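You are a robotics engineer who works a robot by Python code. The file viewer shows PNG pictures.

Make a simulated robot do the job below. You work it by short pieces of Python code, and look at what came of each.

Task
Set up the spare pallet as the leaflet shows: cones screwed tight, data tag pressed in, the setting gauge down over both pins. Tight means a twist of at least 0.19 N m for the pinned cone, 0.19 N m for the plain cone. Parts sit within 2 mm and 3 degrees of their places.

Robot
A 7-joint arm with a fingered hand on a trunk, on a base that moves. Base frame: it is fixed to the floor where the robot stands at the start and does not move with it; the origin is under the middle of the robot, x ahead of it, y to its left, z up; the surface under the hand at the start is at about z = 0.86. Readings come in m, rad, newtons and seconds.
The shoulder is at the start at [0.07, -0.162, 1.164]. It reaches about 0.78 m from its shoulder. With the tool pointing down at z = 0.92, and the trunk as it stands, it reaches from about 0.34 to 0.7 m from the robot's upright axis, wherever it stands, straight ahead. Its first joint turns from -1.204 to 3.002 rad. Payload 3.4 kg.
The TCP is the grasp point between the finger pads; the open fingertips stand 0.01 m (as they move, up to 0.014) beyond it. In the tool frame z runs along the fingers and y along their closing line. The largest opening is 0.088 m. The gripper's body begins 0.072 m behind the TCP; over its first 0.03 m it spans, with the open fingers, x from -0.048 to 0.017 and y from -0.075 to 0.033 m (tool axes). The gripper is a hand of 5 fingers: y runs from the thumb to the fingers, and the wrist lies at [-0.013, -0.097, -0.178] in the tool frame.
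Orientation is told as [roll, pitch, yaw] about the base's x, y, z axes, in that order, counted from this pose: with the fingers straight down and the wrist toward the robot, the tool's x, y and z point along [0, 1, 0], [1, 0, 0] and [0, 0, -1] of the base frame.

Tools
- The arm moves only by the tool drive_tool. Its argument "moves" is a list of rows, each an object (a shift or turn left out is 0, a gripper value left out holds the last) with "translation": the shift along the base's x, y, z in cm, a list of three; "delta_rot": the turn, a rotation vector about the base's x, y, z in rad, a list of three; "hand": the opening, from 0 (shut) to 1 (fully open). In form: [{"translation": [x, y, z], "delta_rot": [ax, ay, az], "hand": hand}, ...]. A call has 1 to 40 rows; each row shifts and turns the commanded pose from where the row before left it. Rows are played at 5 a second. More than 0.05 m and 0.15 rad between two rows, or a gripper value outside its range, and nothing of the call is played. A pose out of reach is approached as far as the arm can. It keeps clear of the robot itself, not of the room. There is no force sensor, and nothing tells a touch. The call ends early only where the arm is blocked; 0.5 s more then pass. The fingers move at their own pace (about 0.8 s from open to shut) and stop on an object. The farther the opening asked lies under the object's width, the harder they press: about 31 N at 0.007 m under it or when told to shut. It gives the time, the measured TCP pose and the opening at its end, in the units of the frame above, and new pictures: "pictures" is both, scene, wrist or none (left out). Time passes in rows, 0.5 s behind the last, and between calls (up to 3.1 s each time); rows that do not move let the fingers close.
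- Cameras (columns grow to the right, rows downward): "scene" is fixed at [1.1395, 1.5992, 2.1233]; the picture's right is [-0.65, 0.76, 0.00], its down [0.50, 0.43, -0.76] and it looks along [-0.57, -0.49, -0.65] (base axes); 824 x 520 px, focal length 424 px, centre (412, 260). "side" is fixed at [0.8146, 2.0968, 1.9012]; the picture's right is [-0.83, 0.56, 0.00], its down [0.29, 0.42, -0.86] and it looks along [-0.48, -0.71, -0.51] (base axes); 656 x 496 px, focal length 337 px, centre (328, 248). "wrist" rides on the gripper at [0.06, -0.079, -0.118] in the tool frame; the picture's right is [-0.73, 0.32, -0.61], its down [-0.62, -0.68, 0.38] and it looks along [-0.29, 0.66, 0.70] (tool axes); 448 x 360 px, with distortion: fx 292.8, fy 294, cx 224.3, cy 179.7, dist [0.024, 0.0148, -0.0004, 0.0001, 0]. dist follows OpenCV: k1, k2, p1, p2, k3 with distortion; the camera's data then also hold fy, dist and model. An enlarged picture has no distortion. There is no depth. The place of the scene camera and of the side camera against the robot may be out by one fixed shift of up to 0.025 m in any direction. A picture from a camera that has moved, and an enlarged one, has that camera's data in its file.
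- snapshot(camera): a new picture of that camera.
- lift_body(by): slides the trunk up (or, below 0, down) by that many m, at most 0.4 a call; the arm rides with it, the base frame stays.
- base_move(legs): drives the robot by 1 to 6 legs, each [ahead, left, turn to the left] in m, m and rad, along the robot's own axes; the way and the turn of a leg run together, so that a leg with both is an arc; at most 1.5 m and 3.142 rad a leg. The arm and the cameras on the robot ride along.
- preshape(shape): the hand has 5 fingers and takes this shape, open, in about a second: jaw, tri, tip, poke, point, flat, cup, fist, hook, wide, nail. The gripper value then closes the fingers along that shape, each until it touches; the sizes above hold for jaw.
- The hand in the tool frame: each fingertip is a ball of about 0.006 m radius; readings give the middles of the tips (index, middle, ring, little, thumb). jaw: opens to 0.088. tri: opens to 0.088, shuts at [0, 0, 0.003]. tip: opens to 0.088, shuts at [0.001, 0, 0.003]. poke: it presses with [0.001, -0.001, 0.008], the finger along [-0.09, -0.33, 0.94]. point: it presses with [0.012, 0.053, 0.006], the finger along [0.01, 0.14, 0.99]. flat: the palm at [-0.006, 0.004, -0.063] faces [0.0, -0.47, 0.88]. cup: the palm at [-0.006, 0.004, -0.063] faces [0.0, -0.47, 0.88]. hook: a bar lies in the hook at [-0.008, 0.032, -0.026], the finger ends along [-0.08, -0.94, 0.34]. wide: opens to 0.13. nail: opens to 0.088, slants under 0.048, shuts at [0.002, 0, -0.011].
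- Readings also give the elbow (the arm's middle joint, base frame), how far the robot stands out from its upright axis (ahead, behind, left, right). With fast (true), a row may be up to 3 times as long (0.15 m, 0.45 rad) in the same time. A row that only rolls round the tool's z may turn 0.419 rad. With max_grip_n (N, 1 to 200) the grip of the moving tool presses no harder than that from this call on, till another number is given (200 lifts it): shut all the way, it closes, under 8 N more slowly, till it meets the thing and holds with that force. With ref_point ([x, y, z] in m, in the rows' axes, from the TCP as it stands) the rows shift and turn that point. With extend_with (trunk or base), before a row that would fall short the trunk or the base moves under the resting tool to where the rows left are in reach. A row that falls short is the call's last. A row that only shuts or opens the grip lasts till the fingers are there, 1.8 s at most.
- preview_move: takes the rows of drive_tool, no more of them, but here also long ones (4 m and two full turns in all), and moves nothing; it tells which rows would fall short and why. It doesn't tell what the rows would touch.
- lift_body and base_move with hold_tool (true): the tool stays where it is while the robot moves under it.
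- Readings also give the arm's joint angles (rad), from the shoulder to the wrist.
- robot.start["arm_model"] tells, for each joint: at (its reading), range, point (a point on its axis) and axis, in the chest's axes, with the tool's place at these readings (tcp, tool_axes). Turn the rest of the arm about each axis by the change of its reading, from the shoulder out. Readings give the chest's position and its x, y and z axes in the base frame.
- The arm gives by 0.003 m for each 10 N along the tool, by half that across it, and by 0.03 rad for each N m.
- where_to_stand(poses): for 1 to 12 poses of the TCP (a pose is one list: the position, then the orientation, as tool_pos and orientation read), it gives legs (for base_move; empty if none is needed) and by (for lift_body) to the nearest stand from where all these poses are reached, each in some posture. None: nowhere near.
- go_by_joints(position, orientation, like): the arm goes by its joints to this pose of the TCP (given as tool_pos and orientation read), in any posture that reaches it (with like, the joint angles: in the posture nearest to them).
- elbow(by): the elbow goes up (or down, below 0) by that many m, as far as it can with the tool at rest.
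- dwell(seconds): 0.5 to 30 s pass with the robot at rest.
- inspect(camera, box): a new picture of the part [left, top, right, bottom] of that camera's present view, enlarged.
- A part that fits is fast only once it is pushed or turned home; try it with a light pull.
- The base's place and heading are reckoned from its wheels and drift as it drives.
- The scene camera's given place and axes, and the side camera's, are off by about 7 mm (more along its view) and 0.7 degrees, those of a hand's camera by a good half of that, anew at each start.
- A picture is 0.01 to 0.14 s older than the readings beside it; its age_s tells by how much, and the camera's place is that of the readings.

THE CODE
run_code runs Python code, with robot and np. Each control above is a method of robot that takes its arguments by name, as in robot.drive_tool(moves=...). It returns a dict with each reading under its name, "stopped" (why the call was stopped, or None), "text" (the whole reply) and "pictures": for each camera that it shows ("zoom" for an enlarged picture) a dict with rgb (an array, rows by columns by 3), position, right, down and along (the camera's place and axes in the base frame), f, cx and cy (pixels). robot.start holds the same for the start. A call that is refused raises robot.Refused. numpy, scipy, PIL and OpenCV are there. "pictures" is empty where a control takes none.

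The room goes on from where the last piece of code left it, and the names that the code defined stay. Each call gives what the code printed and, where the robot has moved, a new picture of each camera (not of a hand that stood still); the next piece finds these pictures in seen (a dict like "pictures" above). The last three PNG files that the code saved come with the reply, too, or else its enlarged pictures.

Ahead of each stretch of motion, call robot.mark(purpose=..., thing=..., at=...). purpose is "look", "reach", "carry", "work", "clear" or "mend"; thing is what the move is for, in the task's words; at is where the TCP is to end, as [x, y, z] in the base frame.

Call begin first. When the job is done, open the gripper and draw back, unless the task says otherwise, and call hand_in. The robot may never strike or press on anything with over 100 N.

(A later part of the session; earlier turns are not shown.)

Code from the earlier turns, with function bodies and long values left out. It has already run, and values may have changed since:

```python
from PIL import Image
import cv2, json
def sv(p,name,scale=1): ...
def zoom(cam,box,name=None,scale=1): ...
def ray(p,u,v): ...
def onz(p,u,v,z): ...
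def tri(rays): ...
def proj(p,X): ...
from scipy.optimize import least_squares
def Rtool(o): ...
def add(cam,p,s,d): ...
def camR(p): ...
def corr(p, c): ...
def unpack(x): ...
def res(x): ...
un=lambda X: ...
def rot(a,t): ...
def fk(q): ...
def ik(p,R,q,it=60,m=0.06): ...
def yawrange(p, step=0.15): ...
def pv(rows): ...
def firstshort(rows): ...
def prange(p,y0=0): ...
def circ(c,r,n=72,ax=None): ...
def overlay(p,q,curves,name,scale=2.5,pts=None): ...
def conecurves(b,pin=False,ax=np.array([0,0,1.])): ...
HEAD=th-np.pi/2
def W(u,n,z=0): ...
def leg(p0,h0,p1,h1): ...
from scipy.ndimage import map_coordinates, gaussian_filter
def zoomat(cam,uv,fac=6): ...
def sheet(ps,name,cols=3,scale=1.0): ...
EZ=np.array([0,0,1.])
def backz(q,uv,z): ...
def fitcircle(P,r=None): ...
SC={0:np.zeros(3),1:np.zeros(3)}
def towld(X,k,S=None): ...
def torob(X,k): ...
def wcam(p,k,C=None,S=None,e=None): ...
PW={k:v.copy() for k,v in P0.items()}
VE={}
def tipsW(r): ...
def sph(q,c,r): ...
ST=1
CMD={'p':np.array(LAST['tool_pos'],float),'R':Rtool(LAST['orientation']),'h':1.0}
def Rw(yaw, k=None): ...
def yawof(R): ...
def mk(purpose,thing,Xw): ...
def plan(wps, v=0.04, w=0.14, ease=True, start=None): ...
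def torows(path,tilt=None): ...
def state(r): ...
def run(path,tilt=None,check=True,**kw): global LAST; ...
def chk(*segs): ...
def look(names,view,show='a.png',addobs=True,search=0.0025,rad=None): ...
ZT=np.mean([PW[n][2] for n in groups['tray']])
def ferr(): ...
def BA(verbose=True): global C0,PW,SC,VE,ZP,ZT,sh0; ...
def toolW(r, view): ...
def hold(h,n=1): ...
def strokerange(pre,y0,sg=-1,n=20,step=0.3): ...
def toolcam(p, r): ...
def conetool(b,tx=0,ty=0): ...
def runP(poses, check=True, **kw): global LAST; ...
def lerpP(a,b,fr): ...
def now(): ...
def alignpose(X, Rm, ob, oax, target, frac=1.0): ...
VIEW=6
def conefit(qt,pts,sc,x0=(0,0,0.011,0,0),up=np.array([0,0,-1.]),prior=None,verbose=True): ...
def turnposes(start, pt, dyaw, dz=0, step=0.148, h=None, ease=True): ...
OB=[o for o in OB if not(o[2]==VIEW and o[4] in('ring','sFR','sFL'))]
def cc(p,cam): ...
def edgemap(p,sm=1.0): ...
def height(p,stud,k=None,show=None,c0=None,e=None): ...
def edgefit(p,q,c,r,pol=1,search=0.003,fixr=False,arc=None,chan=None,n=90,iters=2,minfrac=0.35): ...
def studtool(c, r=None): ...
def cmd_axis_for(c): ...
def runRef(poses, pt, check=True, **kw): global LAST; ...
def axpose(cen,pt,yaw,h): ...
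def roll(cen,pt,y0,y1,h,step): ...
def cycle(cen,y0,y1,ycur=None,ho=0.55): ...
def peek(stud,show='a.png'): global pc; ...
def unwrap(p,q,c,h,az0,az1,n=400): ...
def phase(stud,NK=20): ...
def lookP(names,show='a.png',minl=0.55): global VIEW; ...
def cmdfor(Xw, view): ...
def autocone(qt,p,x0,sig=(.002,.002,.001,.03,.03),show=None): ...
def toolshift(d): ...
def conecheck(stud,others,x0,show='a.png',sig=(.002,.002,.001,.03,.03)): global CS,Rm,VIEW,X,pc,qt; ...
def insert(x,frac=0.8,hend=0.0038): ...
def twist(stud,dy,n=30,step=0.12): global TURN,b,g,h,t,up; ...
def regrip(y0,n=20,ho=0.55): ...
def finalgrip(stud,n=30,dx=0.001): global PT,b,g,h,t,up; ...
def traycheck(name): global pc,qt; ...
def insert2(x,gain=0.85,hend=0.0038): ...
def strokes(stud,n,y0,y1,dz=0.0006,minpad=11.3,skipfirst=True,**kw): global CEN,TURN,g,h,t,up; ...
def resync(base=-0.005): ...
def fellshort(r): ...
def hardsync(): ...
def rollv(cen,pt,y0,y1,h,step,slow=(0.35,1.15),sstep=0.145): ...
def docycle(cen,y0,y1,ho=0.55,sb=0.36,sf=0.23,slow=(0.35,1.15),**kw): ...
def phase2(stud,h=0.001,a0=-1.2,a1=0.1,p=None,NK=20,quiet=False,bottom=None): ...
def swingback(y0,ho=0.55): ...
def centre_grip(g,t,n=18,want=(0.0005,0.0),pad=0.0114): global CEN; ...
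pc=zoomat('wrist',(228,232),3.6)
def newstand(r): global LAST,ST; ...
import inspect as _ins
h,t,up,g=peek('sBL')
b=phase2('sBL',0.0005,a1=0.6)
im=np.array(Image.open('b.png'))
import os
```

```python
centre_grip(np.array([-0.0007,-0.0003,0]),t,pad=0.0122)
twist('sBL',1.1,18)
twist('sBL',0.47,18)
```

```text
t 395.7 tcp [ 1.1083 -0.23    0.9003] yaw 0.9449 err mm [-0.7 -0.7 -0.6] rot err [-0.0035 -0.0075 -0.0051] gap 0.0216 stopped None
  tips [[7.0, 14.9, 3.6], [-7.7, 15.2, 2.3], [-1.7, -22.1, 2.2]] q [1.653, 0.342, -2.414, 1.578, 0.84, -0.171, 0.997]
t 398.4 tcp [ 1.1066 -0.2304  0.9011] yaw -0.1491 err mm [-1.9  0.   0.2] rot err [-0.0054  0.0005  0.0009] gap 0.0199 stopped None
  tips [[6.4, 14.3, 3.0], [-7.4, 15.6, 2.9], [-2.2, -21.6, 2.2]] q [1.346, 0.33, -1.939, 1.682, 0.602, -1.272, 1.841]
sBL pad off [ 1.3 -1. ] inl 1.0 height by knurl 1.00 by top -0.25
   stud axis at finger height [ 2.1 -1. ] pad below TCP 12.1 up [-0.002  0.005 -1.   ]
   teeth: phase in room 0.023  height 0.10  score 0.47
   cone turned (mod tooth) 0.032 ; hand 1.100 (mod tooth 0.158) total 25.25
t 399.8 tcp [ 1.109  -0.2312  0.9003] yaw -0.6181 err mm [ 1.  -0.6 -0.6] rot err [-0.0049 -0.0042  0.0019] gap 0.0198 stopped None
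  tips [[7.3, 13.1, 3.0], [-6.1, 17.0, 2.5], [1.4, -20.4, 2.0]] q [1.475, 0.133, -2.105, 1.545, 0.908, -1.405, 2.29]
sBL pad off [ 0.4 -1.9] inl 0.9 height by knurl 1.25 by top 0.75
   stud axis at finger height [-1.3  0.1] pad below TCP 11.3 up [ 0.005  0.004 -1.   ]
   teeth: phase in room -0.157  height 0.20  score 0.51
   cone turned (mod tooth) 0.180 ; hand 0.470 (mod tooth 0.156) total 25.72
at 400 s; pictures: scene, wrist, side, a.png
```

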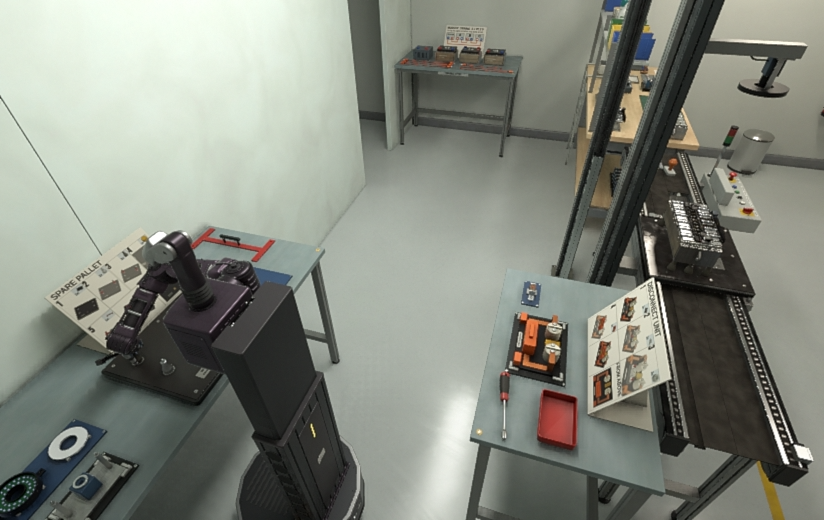

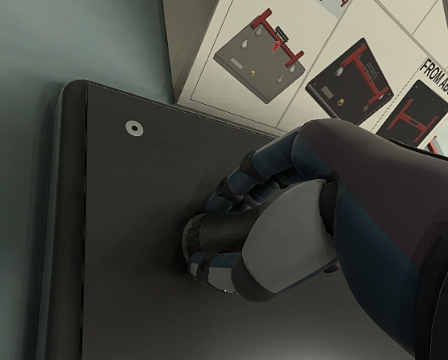

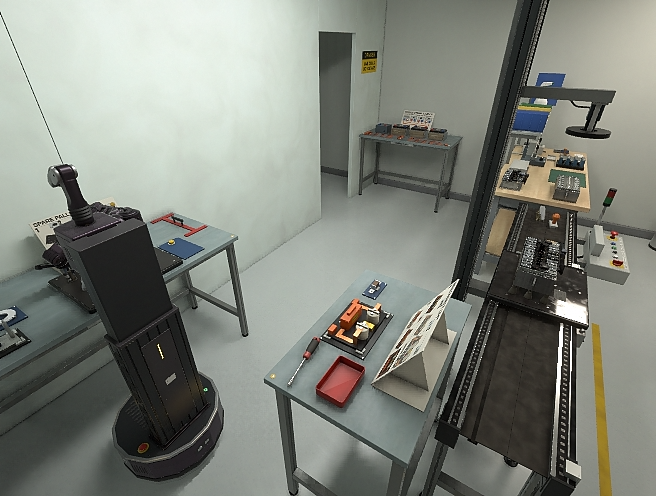

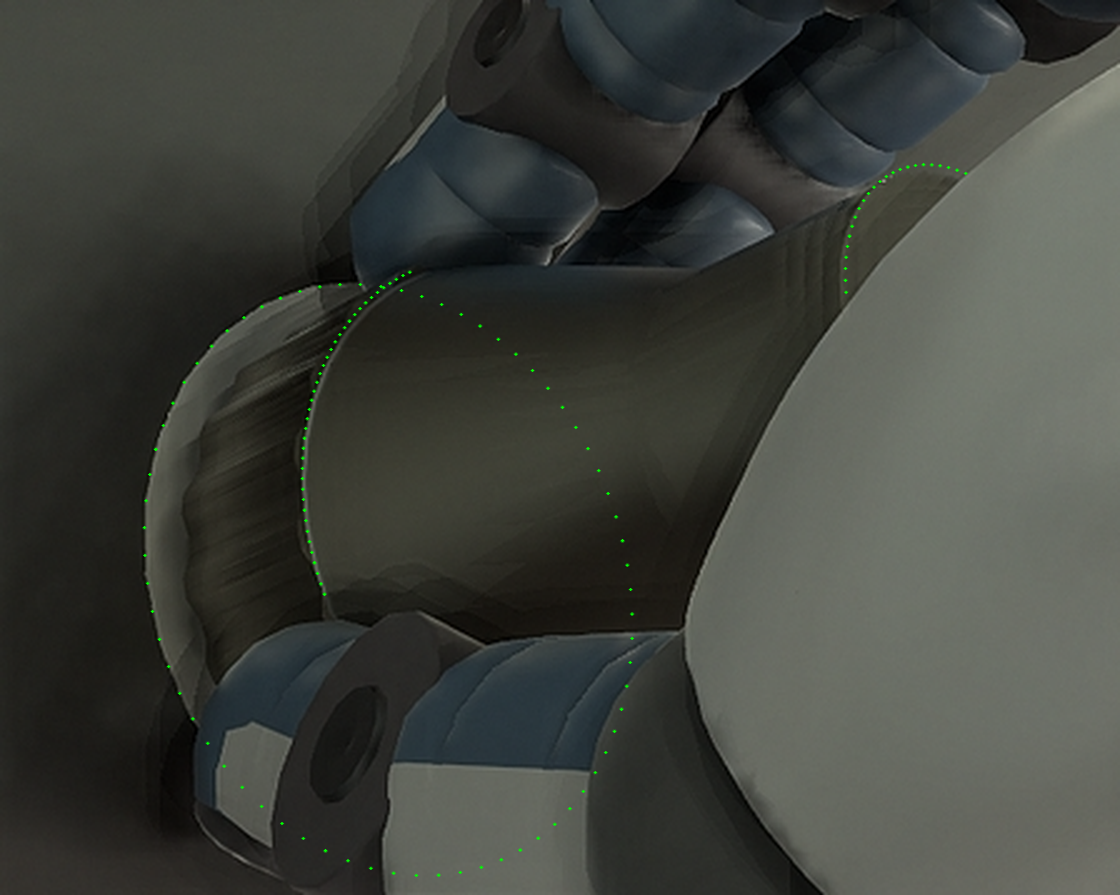

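```python
twist('sBL',0.40,18)
```

```text
t 401.3 tcp [ 1.1094 -0.2331  0.9005] yaw -1.0101 err mm [ 1.9 -2.5 -0.4] rot err [-0.0067  0.0044  0.0099] gap 0.0194 stopped None
  tips [[7.5, 11.9, 3.5], [-6.2, 17.9, 4.0], [-1.8, -21.2, 1.7]] q [1.56, -0.044, -2.255, 1.344, 1.281, -1.412, 2.536]
sBL pad off [-0.5 -0.7] inl 0.97 height by knurl 1.10 by top 0.15
   stud axis at finger height [-4.5  0.1] pad below TCP 11.5 up [ 0.     0.008 -1.   ]
   teeth: phase in room -0.009  height 0.10  score 0.51
   cone turned (mod tooth) 0.166 ; hand 0.400 (mod tooth 0.086) total 26.12
at 401 s; pictures: scene, wrist, side, a.png
```

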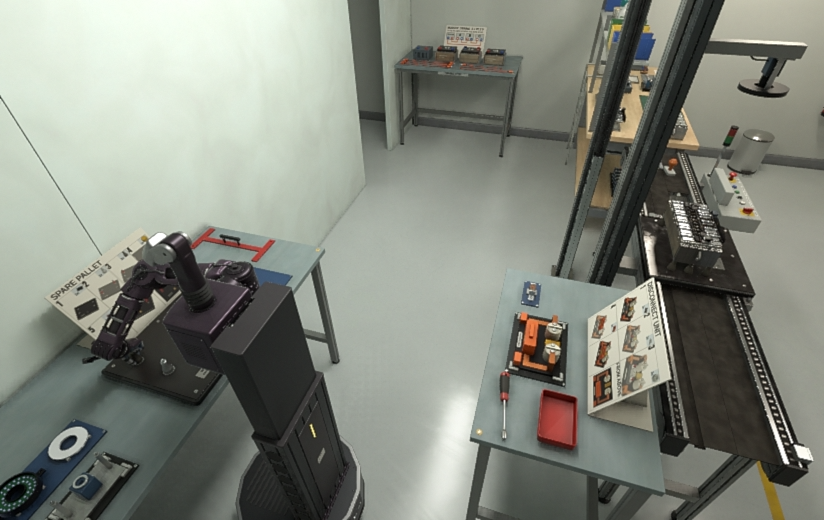

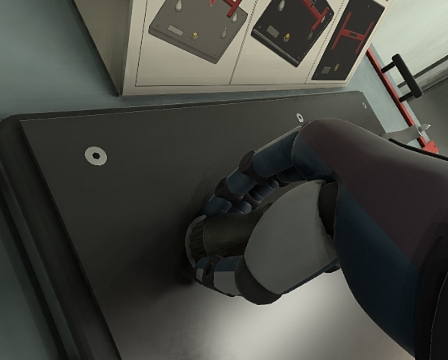

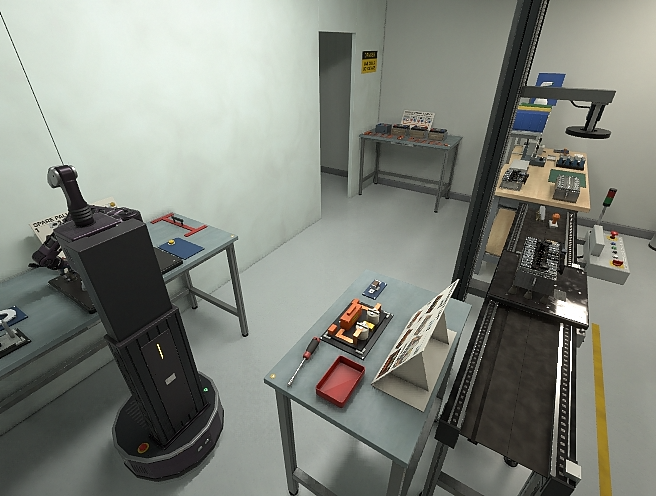

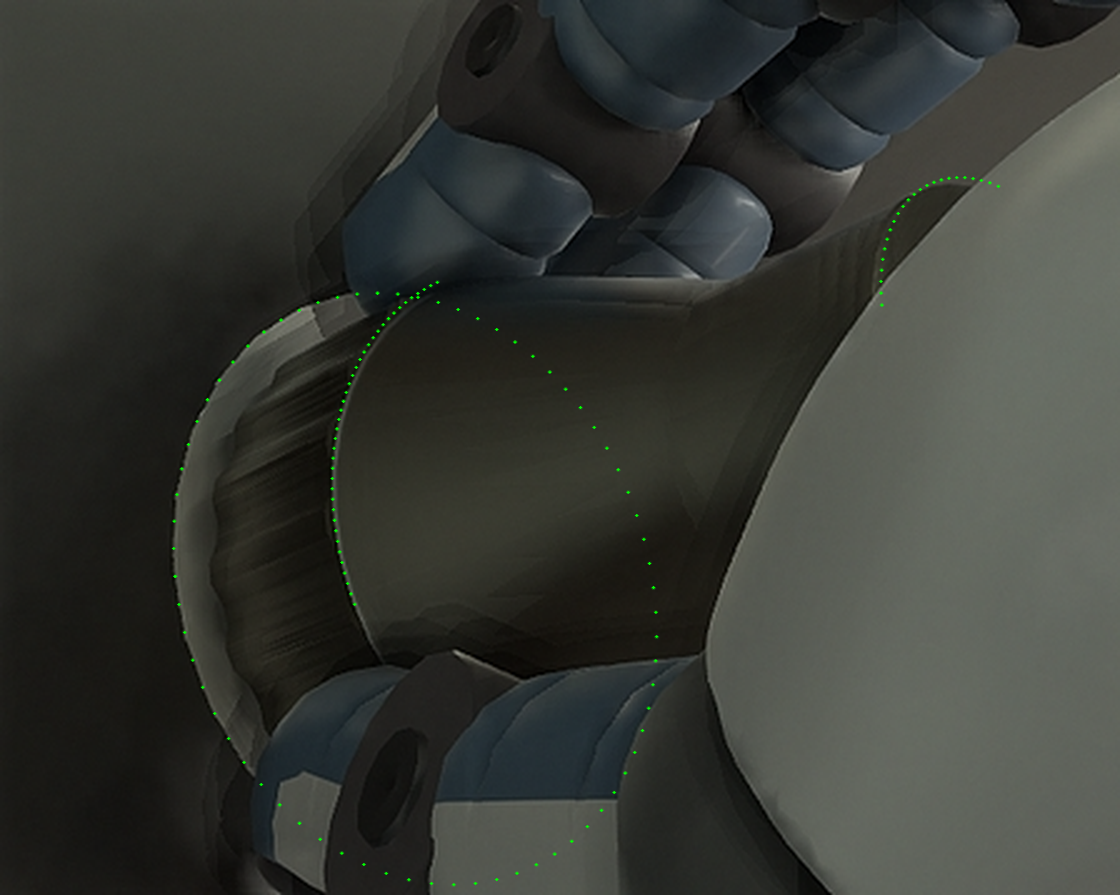

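```python
p1=zoom('wrist',[135,0,395,105],'a.png',2.5)
ps=[]
for cam in ('scene','side'):
    q=cc(seen[cam],cam)
    for nme in ('tag','ring'):
        ps.append(zoomat(cam,proj(q,PW[nme])[0],8))
sheet(ps,'b.png',2,0.9)
import glob; print(sorted(glob.glob('*.png')))
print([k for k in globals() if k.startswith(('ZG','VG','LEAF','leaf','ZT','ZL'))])
```

```text
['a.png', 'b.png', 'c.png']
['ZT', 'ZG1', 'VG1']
at 401 s; pictures: a.png, b.png
```

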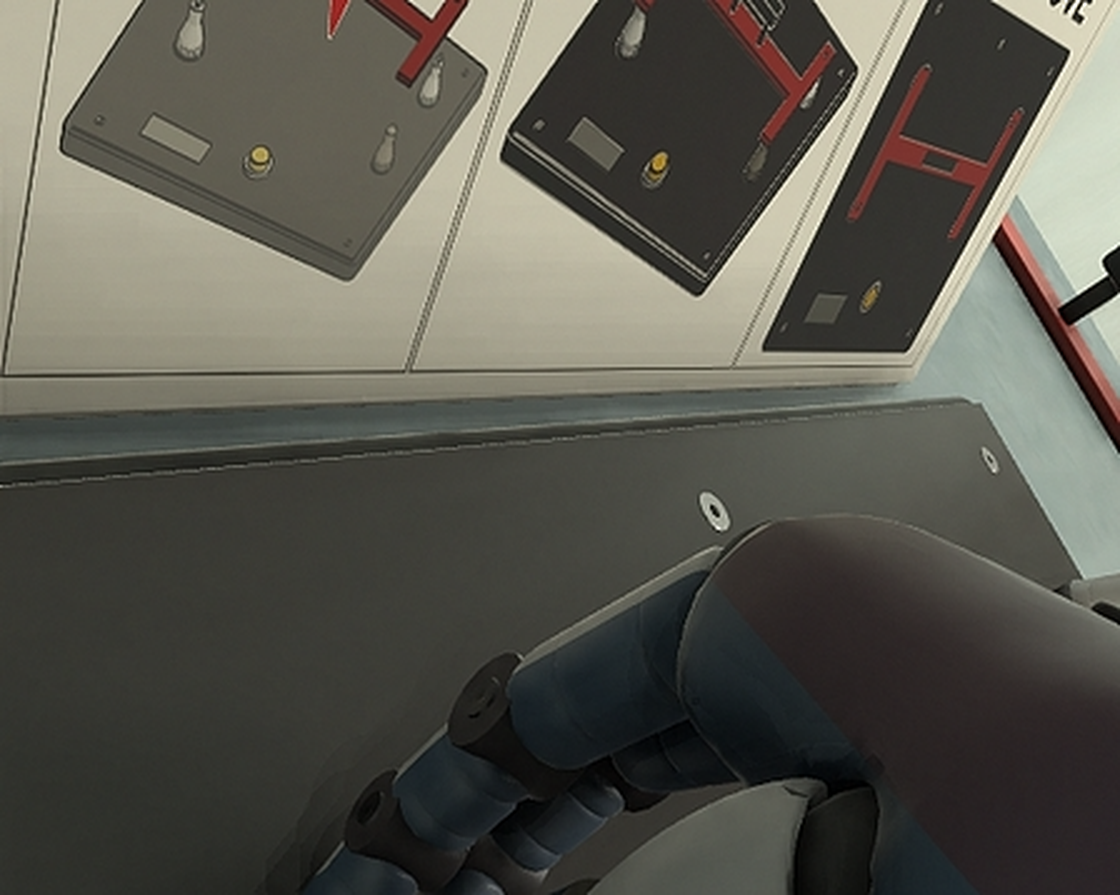

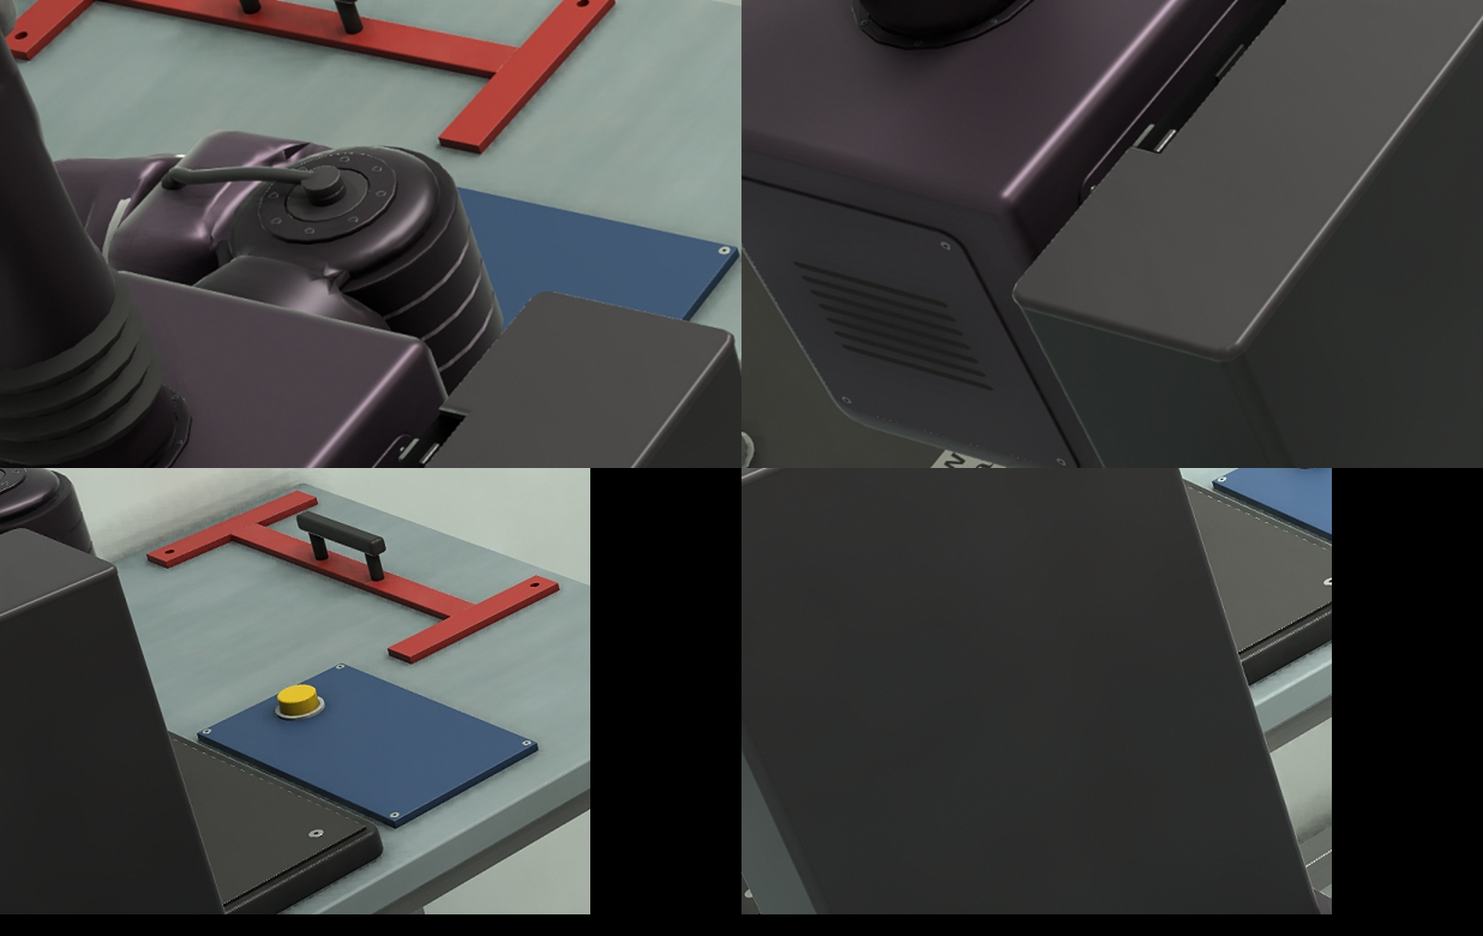

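```python
ps=[zoomat('wrist',(195,30),10),zoomat('wrist',(290,30),10),zoomat('wrist',(340,60),10)]
q=cc(seen['side'],'side');ps.append(zoomat('side',proj(q,PW['tag'])[0],20))
sheet(ps,'a.png',2,1.1)
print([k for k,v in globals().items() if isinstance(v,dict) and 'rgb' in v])
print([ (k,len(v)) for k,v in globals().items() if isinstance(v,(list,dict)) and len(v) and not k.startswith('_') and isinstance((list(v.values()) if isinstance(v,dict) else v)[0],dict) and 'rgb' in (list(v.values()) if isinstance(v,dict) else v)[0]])
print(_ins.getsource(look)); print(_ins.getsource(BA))
```

```text
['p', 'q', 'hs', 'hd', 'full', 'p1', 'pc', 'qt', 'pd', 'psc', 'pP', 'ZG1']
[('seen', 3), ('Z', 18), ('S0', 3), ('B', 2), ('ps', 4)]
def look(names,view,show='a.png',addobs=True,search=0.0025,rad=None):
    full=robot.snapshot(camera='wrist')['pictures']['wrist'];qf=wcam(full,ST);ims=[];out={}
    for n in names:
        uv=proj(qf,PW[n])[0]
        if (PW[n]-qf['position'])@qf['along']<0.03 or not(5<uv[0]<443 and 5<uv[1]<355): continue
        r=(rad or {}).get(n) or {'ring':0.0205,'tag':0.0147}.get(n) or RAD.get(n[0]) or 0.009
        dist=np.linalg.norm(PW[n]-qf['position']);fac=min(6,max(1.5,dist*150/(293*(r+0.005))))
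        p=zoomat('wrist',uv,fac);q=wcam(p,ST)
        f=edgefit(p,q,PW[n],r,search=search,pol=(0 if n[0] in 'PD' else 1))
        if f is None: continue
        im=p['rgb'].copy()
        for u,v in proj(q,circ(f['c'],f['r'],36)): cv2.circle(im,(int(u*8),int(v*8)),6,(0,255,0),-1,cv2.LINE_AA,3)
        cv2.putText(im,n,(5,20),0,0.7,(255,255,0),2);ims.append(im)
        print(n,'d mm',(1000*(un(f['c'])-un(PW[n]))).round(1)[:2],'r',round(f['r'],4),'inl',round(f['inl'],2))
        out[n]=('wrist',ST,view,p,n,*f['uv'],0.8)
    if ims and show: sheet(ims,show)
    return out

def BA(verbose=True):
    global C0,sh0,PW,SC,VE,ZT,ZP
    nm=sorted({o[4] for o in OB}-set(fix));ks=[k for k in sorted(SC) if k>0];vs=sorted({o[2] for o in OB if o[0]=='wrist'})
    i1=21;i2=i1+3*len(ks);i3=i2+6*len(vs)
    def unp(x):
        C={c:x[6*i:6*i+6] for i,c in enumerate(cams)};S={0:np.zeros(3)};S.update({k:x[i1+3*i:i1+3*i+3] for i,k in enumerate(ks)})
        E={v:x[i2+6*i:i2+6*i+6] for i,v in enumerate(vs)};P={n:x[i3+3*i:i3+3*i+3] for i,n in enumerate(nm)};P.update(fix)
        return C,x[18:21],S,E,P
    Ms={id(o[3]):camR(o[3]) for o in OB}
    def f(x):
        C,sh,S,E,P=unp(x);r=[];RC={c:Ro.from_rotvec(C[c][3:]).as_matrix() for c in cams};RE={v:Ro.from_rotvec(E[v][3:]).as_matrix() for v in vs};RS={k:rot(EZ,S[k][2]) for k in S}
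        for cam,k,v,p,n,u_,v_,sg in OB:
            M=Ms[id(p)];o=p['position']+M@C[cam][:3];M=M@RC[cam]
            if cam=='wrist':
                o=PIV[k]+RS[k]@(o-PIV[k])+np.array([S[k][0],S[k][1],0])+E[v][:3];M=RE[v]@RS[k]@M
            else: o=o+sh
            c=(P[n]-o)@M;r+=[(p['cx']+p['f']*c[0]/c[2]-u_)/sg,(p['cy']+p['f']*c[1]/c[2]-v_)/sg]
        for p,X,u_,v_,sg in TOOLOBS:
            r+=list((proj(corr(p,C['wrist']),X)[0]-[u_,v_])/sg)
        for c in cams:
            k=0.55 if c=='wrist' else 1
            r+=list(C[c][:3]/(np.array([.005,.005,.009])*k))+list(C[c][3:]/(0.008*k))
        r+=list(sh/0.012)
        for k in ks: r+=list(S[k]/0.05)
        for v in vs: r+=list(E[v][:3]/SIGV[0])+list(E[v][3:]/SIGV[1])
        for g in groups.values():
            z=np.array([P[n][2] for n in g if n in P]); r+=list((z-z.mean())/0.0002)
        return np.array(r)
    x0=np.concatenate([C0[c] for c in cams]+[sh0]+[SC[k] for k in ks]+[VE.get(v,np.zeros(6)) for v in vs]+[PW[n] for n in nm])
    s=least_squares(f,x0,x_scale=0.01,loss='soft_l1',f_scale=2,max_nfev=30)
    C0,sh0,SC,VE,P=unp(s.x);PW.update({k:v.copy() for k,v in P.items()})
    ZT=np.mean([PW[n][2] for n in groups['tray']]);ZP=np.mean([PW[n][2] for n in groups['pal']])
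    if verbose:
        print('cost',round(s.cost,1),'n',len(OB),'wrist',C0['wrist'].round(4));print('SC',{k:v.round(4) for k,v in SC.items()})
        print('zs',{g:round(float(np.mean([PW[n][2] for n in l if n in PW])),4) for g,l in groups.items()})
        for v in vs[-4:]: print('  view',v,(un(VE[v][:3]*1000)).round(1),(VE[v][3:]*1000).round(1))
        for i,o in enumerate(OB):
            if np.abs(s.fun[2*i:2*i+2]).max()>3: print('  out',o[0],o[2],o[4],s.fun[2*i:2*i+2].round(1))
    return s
at 401 s; pictures: a.png
```

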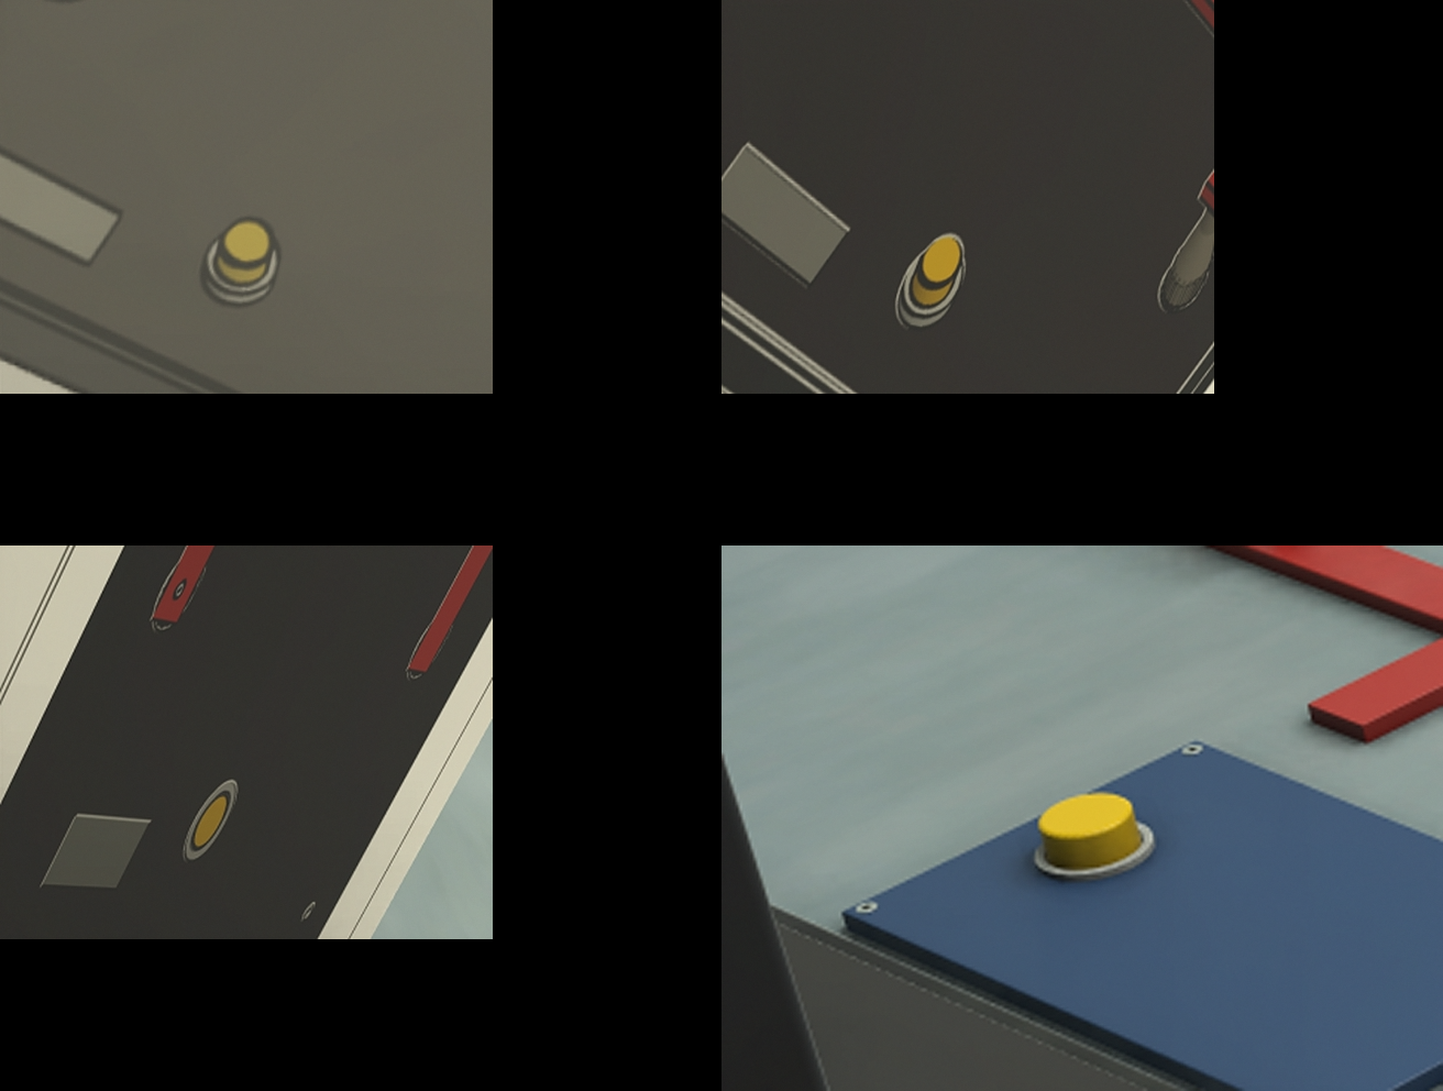

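```python
def pose6(Xw,yaw):
    return [float(a) for a in torob(np.array(Xw,float),ST)]+[0.0,0.0,float((HEAD+yaw-SC[ST][2]+np.pi)%(2*np.pi)-np.pi)]
tagW=np.r_[PW['tag'][:2],0.882];ringW=np.r_[PW['ring'][:2],0.902]
gp=W(0.413,-0.341,0.90);gq=W(0.935,-0.161,0.975)
def wts(ps):
    try:
        r=robot.where_to_stand(poses=ps);return r['text'][:200].replace('\n',' | ')
    except robot.Refused as e: return 'REF '+str(e)
for yb in (-0.5,0,0.5,1.0,1.5,2.0):
    print(yb,'tag+ring',wts([pose6(tagW,-0.8),pose6(ringW,yb)]))
    print(yb,'all',wts([pose6(tagW,-0.5),pose6(ringW,yb),pose6(gp,-np.pi/2),pose6(gq,0),pose6(gq+[0,0,0.04],0)]))
print(robot.start['arm_model'])
```

```text
-0.5 tag+ring legs: [[-0.075, -0.15, 0.0]] | by: 0.0
-0.5 all legs: [[0.075, -0.375, 0.0], [0.0, 0.0, 1.047]] | by: 0.0
0 tag+ring legs: [[0.075, -0.075, 0.0]] | by: 0.1
0 all legs: [[0.075, -0.375, 0.0], [0.0, 0.0, 1.047]] | by: 0.0
0.5 tag+ring legs: [[0.075, -0.075, 0.0]] | by: 0.1
0.5 all legs: [[0.15, -0.3, 0.0], [0.0, 0.0, 0.262]] | by: 0.1
1.0 tag+ring legs: [] | by: 0.0
1.0 all legs: [[0.15, -0.375, 0.0], [0.0, 0.0, 0.262]] | by: 0.1
1.5 tag+ring legs: [] | by: 0.0
1.5 all legs: [[0.15, -0.375, 0.0], [0.0, 0.0, 0.262]] | by: 0.1
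2.0 tag+ring legs: [] | by: 0.0
2.0 all legs: [[0.15, -0.225, 0.0]] | by: 0.0
{'at': [2.45323, 0.51173, -1.99613, 2.0265, 1.62752, -1.2069, 1.45997], 'range': [[-1.15192, 2.96706], [-0.40143, 2.56563], [-2.56563, 2.56563], [0.03491, 2.51327], [-2.86234, 2.86234], [-1.41372, 1.41372], [-3.00197, 3.00197]], 'point': [[0.0693, -0.0936, 0.0002], [0.0693, -0.1602, 0.0002], [0.1206, -0.2055, 0.0627], [0.2575, -0.2886, 0.2109], [0.304, -0.2135, 0.2105], [0.3567, -0.0487, 0.1709], [0.3898, -0.0488, 0.127]], 'axis': [[0.0, -1.0, 0.0013], [0.7727, -0.0008, -0.6348], [0.5535, -0.4888, 0.6743], [-0.5756, 0.3607, 0.7339], [0.297, 0.9284, -0.2233], [0.7933, -0.1097, 0.5988], [0.6024, -0.0013, -0.7982]], 'slides': [False, False, False, False, False, False, False], 'tcp': [0.4537, -0.0364, -0.0069], 'tool_axes': [[0.0001, 1.0, -0.0015], [1.0, -0.0001, 0.0007], [0.0007, -0.0015, -1.0]]}
at 401 s; pictures: scene, wrist, side
```

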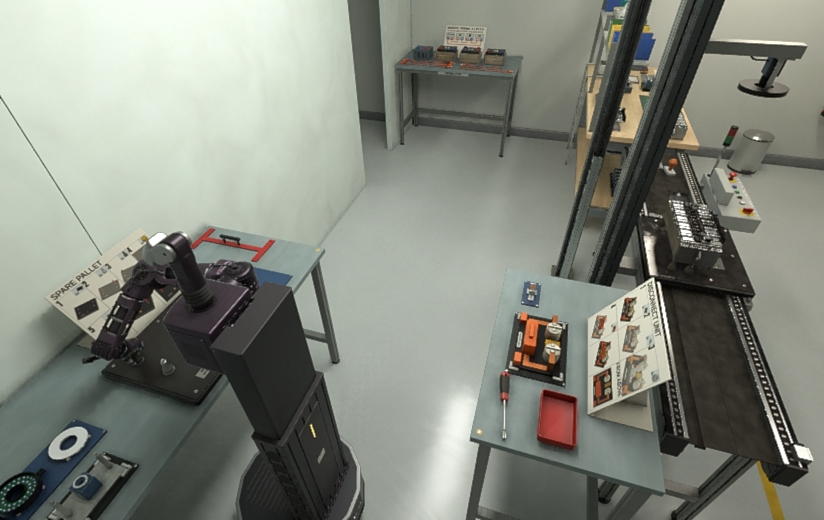

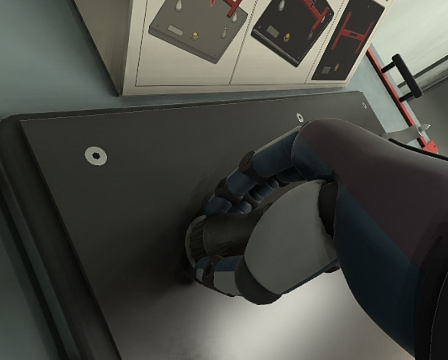

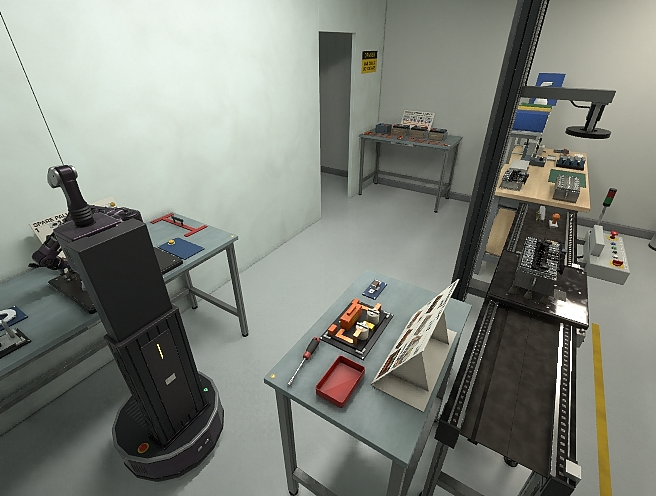

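```python
cur=towld(CMD['p'],ST);UP=np.array([0,0,1.0])
for ya in (-0.8,-0.4,0.0):
  for yb in (0.9,1.2,1.5,1.8):
    print(ya,yb,chk(([(cur+0.07*UP,CMD['yaw'],0.55),(W(0.80,-0.17,0.99),ya,0.6),(tagW+0.07*UP,ya,0.6),(tagW,ya,0.6)],{}),
                ([(tagW+0.09*UP,ya,0),(W(0.80,-0.06,0.98),(ya+yb)/2,0),(ringW+0.05*UP,yb,0),(ringW-0.012*UP,yb,0)],{})))
```

```text
-0.8 0.9 (30, 34, 'would fall short: row 30, 31 (row 30: joint 4 at its end (1 is at the shoulder); short by 0.013 m and 0.07 rad; another posture of')
-0.8 1.2 (None, 36, 'ok')
-0.8 1.5 (None, 38, 'ok')
-0.8 1.8 (None, 40, 'ok')
-0.4 0.9 (30, 32, 'would fall short: row 30 (row 30: joint 4 at its end (1 is at the shoulder); short by 0.031 m and 0.122 rad; another posture of th')
-0.4 1.2 (None, 33, 'ok')
-0.4 1.5 (None, 35, 'ok')
-0.4 1.8 (None, 37, 'ok')
0.0 0.9 (30, 32, 'would fall short: row 30 (row 30: joint 4 at its end (1 is at the shoulder); short by 0.019 m and 0.052 rad; another posture of th')
0.0 1.2 (None, 32, 'ok')
0.0 1.5 (None, 33, 'ok')
0.0 1.8 (None, 35, 'ok')
at 401 s; pictures: scene, wrist, side
```

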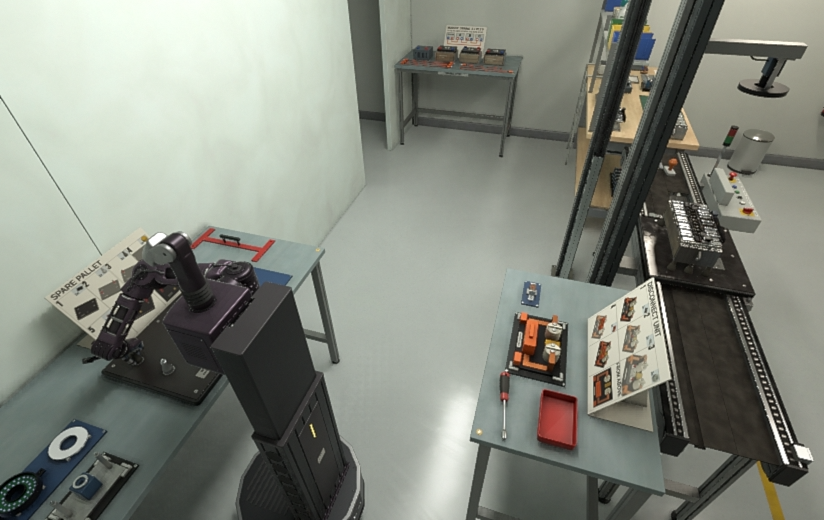

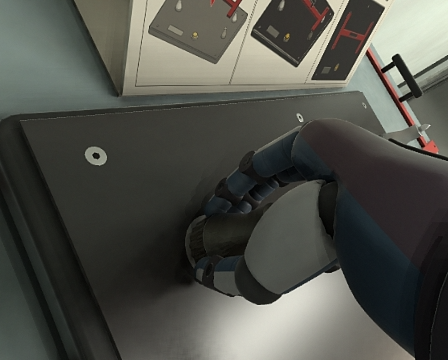

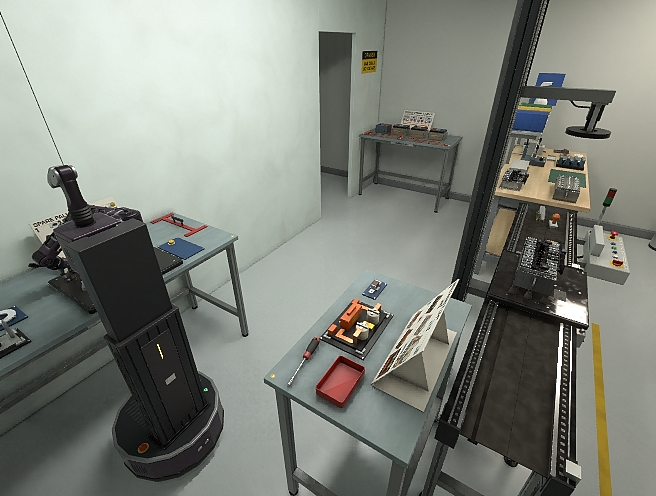

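```python
cur=towld(CMD['p'],ST);y=CMD['yaw']
mk('clear','plain cone',cur+0.07*UP)
pa=hold(0.58)+plan([(cur+0.072*UP,y,0.58)],v=0.03,ease=False,start=(CMD['p'],y,0.58))
pa=[pa[0],(CMD['p']+0.008*UP,y,0.58)]+pa[1:]
run(pa)
mk('reach','data tag',tagW)
ya=-0.3
run(plan([(W(1.02,-0.21,0.992),y+0.1,0.58),(W(0.76,-0.165,0.992),-0.5,0.58),(W(0.635,-0.154,0.975),ya,0.58),(tagW+0.045*UP,ya,0.58)],v=0.045))
o=lookP(['tag','tA','tB','tC','tD','gh2'])
```

```text
t 403.6 tcp [ 1.1072 -0.2309  0.973 ] yaw -1.0221 err mm [-0.3 -0.3  0.1] rot err [-0.0033  0.0022 -0.0021] gap 0.0505 stopped None
  ! joints allow a turn about the tool's z of [0.524, -1.92]
t 407.2 tcp [ 0.5995 -0.1523  0.9272] yaw -0.3041 err mm [-1.3  0.1  0.2] rot err [-0.004  -0.0005 -0.0041] gap 0.0505 stopped None
  ! joints allow a turn about the tool's z of [2.094, 0.0]
tag d mm [0.5 0.6] r 0.0149 inl 0.57
tA d mm [0.4 0.4] r 0.0034 inl 1.0
tD d mm [0.5 1. ] r 0.0034 inl 1.0
gh2 d mm [ 1.3 -3.4] r 0.0082 inl 0.18
at 407 s; pictures: scene, wrist, side, a.png
```

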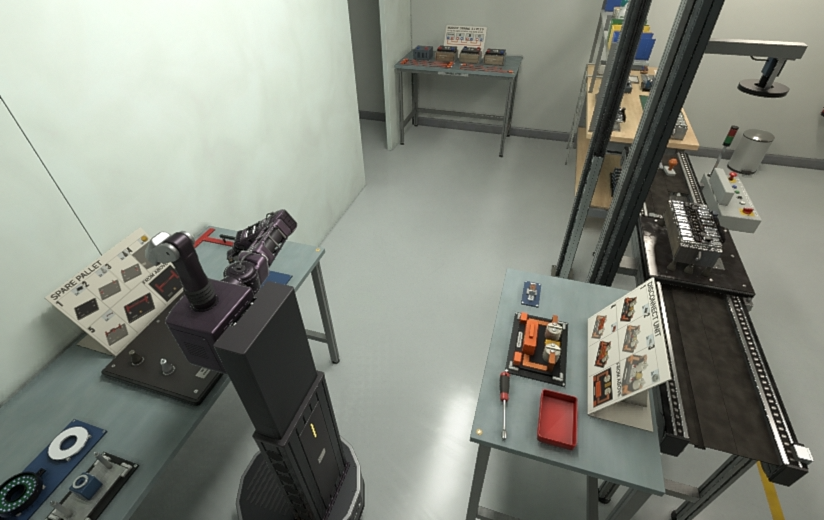

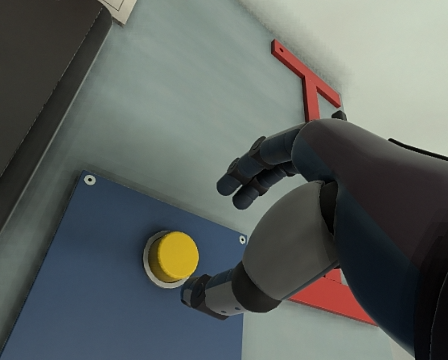

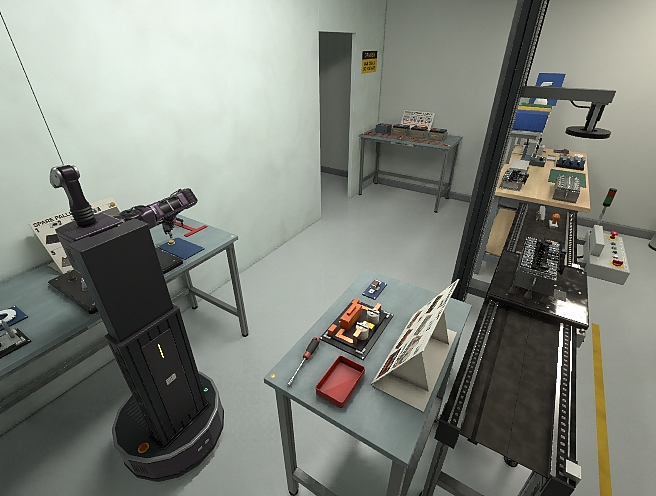

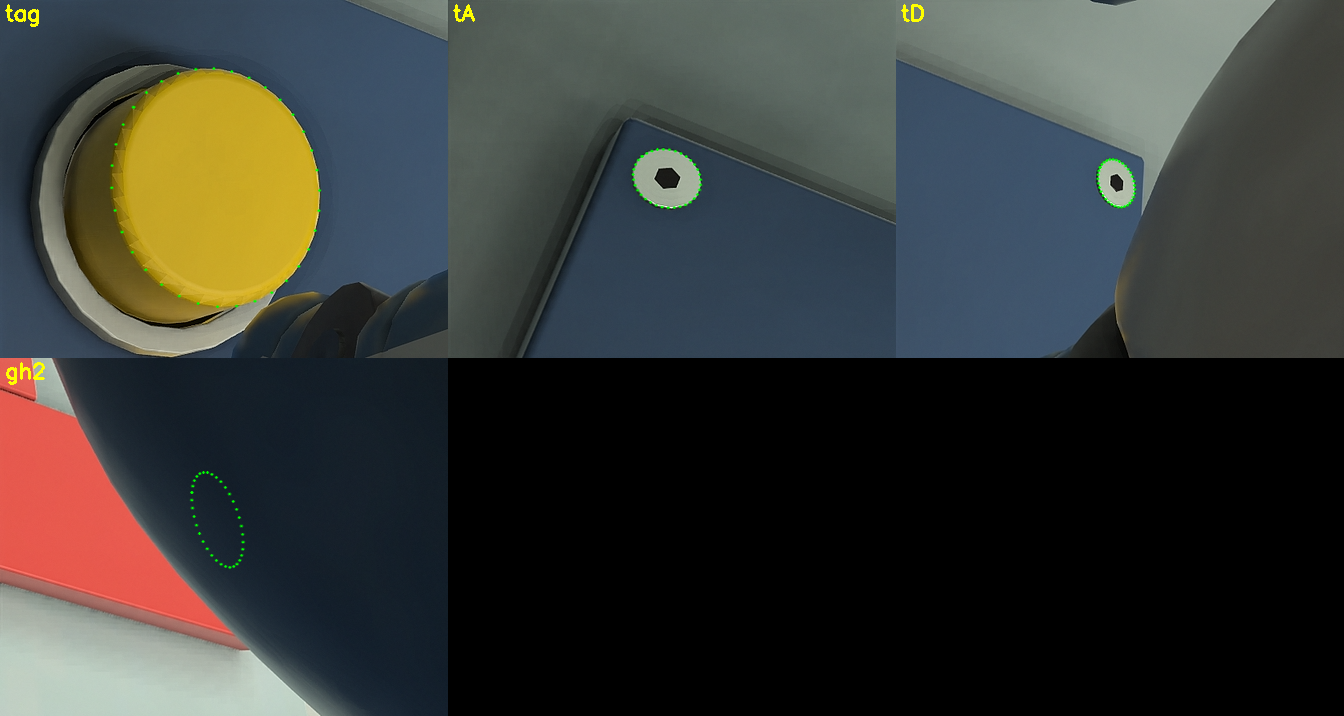

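```python
for n in ('tA','tD'): OB.append(o[n])
BA(False); VT=VIEW; print(un(VE[VT][:3]*1000),VE[VT][3:]*1000)
ZG2=[zoomat('wrist',(305,80),4),zoomat('wrist',(330,295),4)]
ptag=zoomat('wrist',(172,258),5.5);q=wcam(ptag,ST,e=VE[VT])
from scipy.spatial import ConvexHull
def tagsil(q,base,ax,r=0.015,H=0.015,rc=0.0012,rb=0.0012):
    ax=ax/np.linalg.norm(ax);P=[]
    for th in np.linspace(0,np.pi/2,4):
        P.append(circ(base+ax*(H-rc+rc*np.sin(th)),r-rc+rc*np.cos(th),90,ax if ax[2]>0 else -ax))
        P.append(circ(base+ax*(rb-rb*np.sin(th)),r-rb+rb*np.cos(th),90,ax if ax[2]>0 else -ax))
    uv=proj(q,np.vstack(P));return uv[ConvexHull(uv).vertices]
def yellow(p):
    f=gaussian_filter(p['rgb'].astype(float),(0.7,0.7,0));return (np.minimum(f[...,0],f[...,1]*1.25)-f[...,2])/(f[...,0]+f[...,2]+12)
def yedge(p,th=0.38):
    m=(yellow(p)>th).astype(np.uint8);cs,_=cv2.findContours(m,cv2.RETR_EXTERNAL,cv2.CHAIN_APPROX_NONE);return max(cs,key=len)[:,0].astype(float)
def sdist(poly,pts):
    a=poly;b_=np.roll(poly,-1,0);d=b_-a;nrm=np.stack([d[:,1],-d[:,0]],1);nrm/=np.linalg.norm(nrm,axis=1)[:,None]+1e-12
    s=((pts[:,None]-a[None])*nrm[None]).sum(2)
    if (((poly.mean(0)-a)*nrm).sum(1)).mean()>0: s=-s
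    return s.max(1)
E_=yedge(ptag)[::3]
f=lambda x:np.r_[sdist(tagsil(q,np.r_[x[:2],ZT],EZ,x[2],x[3],x[4]),E_)+0.5,(x[4]-0.0012)/0.0005]
s=least_squares(f,np.r_[PW['tag'][:2],0.015,0.0148,0.0012],loss='cauchy',f_scale=0.8,x_scale=0.001);print(un(np.r_[s.x[:2],ZT]),s.x[2:]*1000,np.median(np.abs(s.fun)))
im=np.array(Image.fromarray(ptag['rgb']).resize((1120,900),Image.LANCZOS))
for u,v in tagsil(q,np.r_[s.x[:2],ZT],EZ,*s.x[2:]): cv2.circle(im,(int((u+.5)*2.5),int((v+.5)*2.5)),1,(255,0,0),-1)
Image.fromarray(im).save('a.png');sheet(ZG2,'b.png',2,1.5);TAGX=s.x.copy()
```

```text
[-0.0808  0.197   0.0015] [-0.08176421  0.54642293  0.76003136]
[ 0.6007 -0.1524  0.8693] [14.79222108 15.05867206  0.43587323] 0.552383295745341
at 407 s; pictures: a.png, b.png
```

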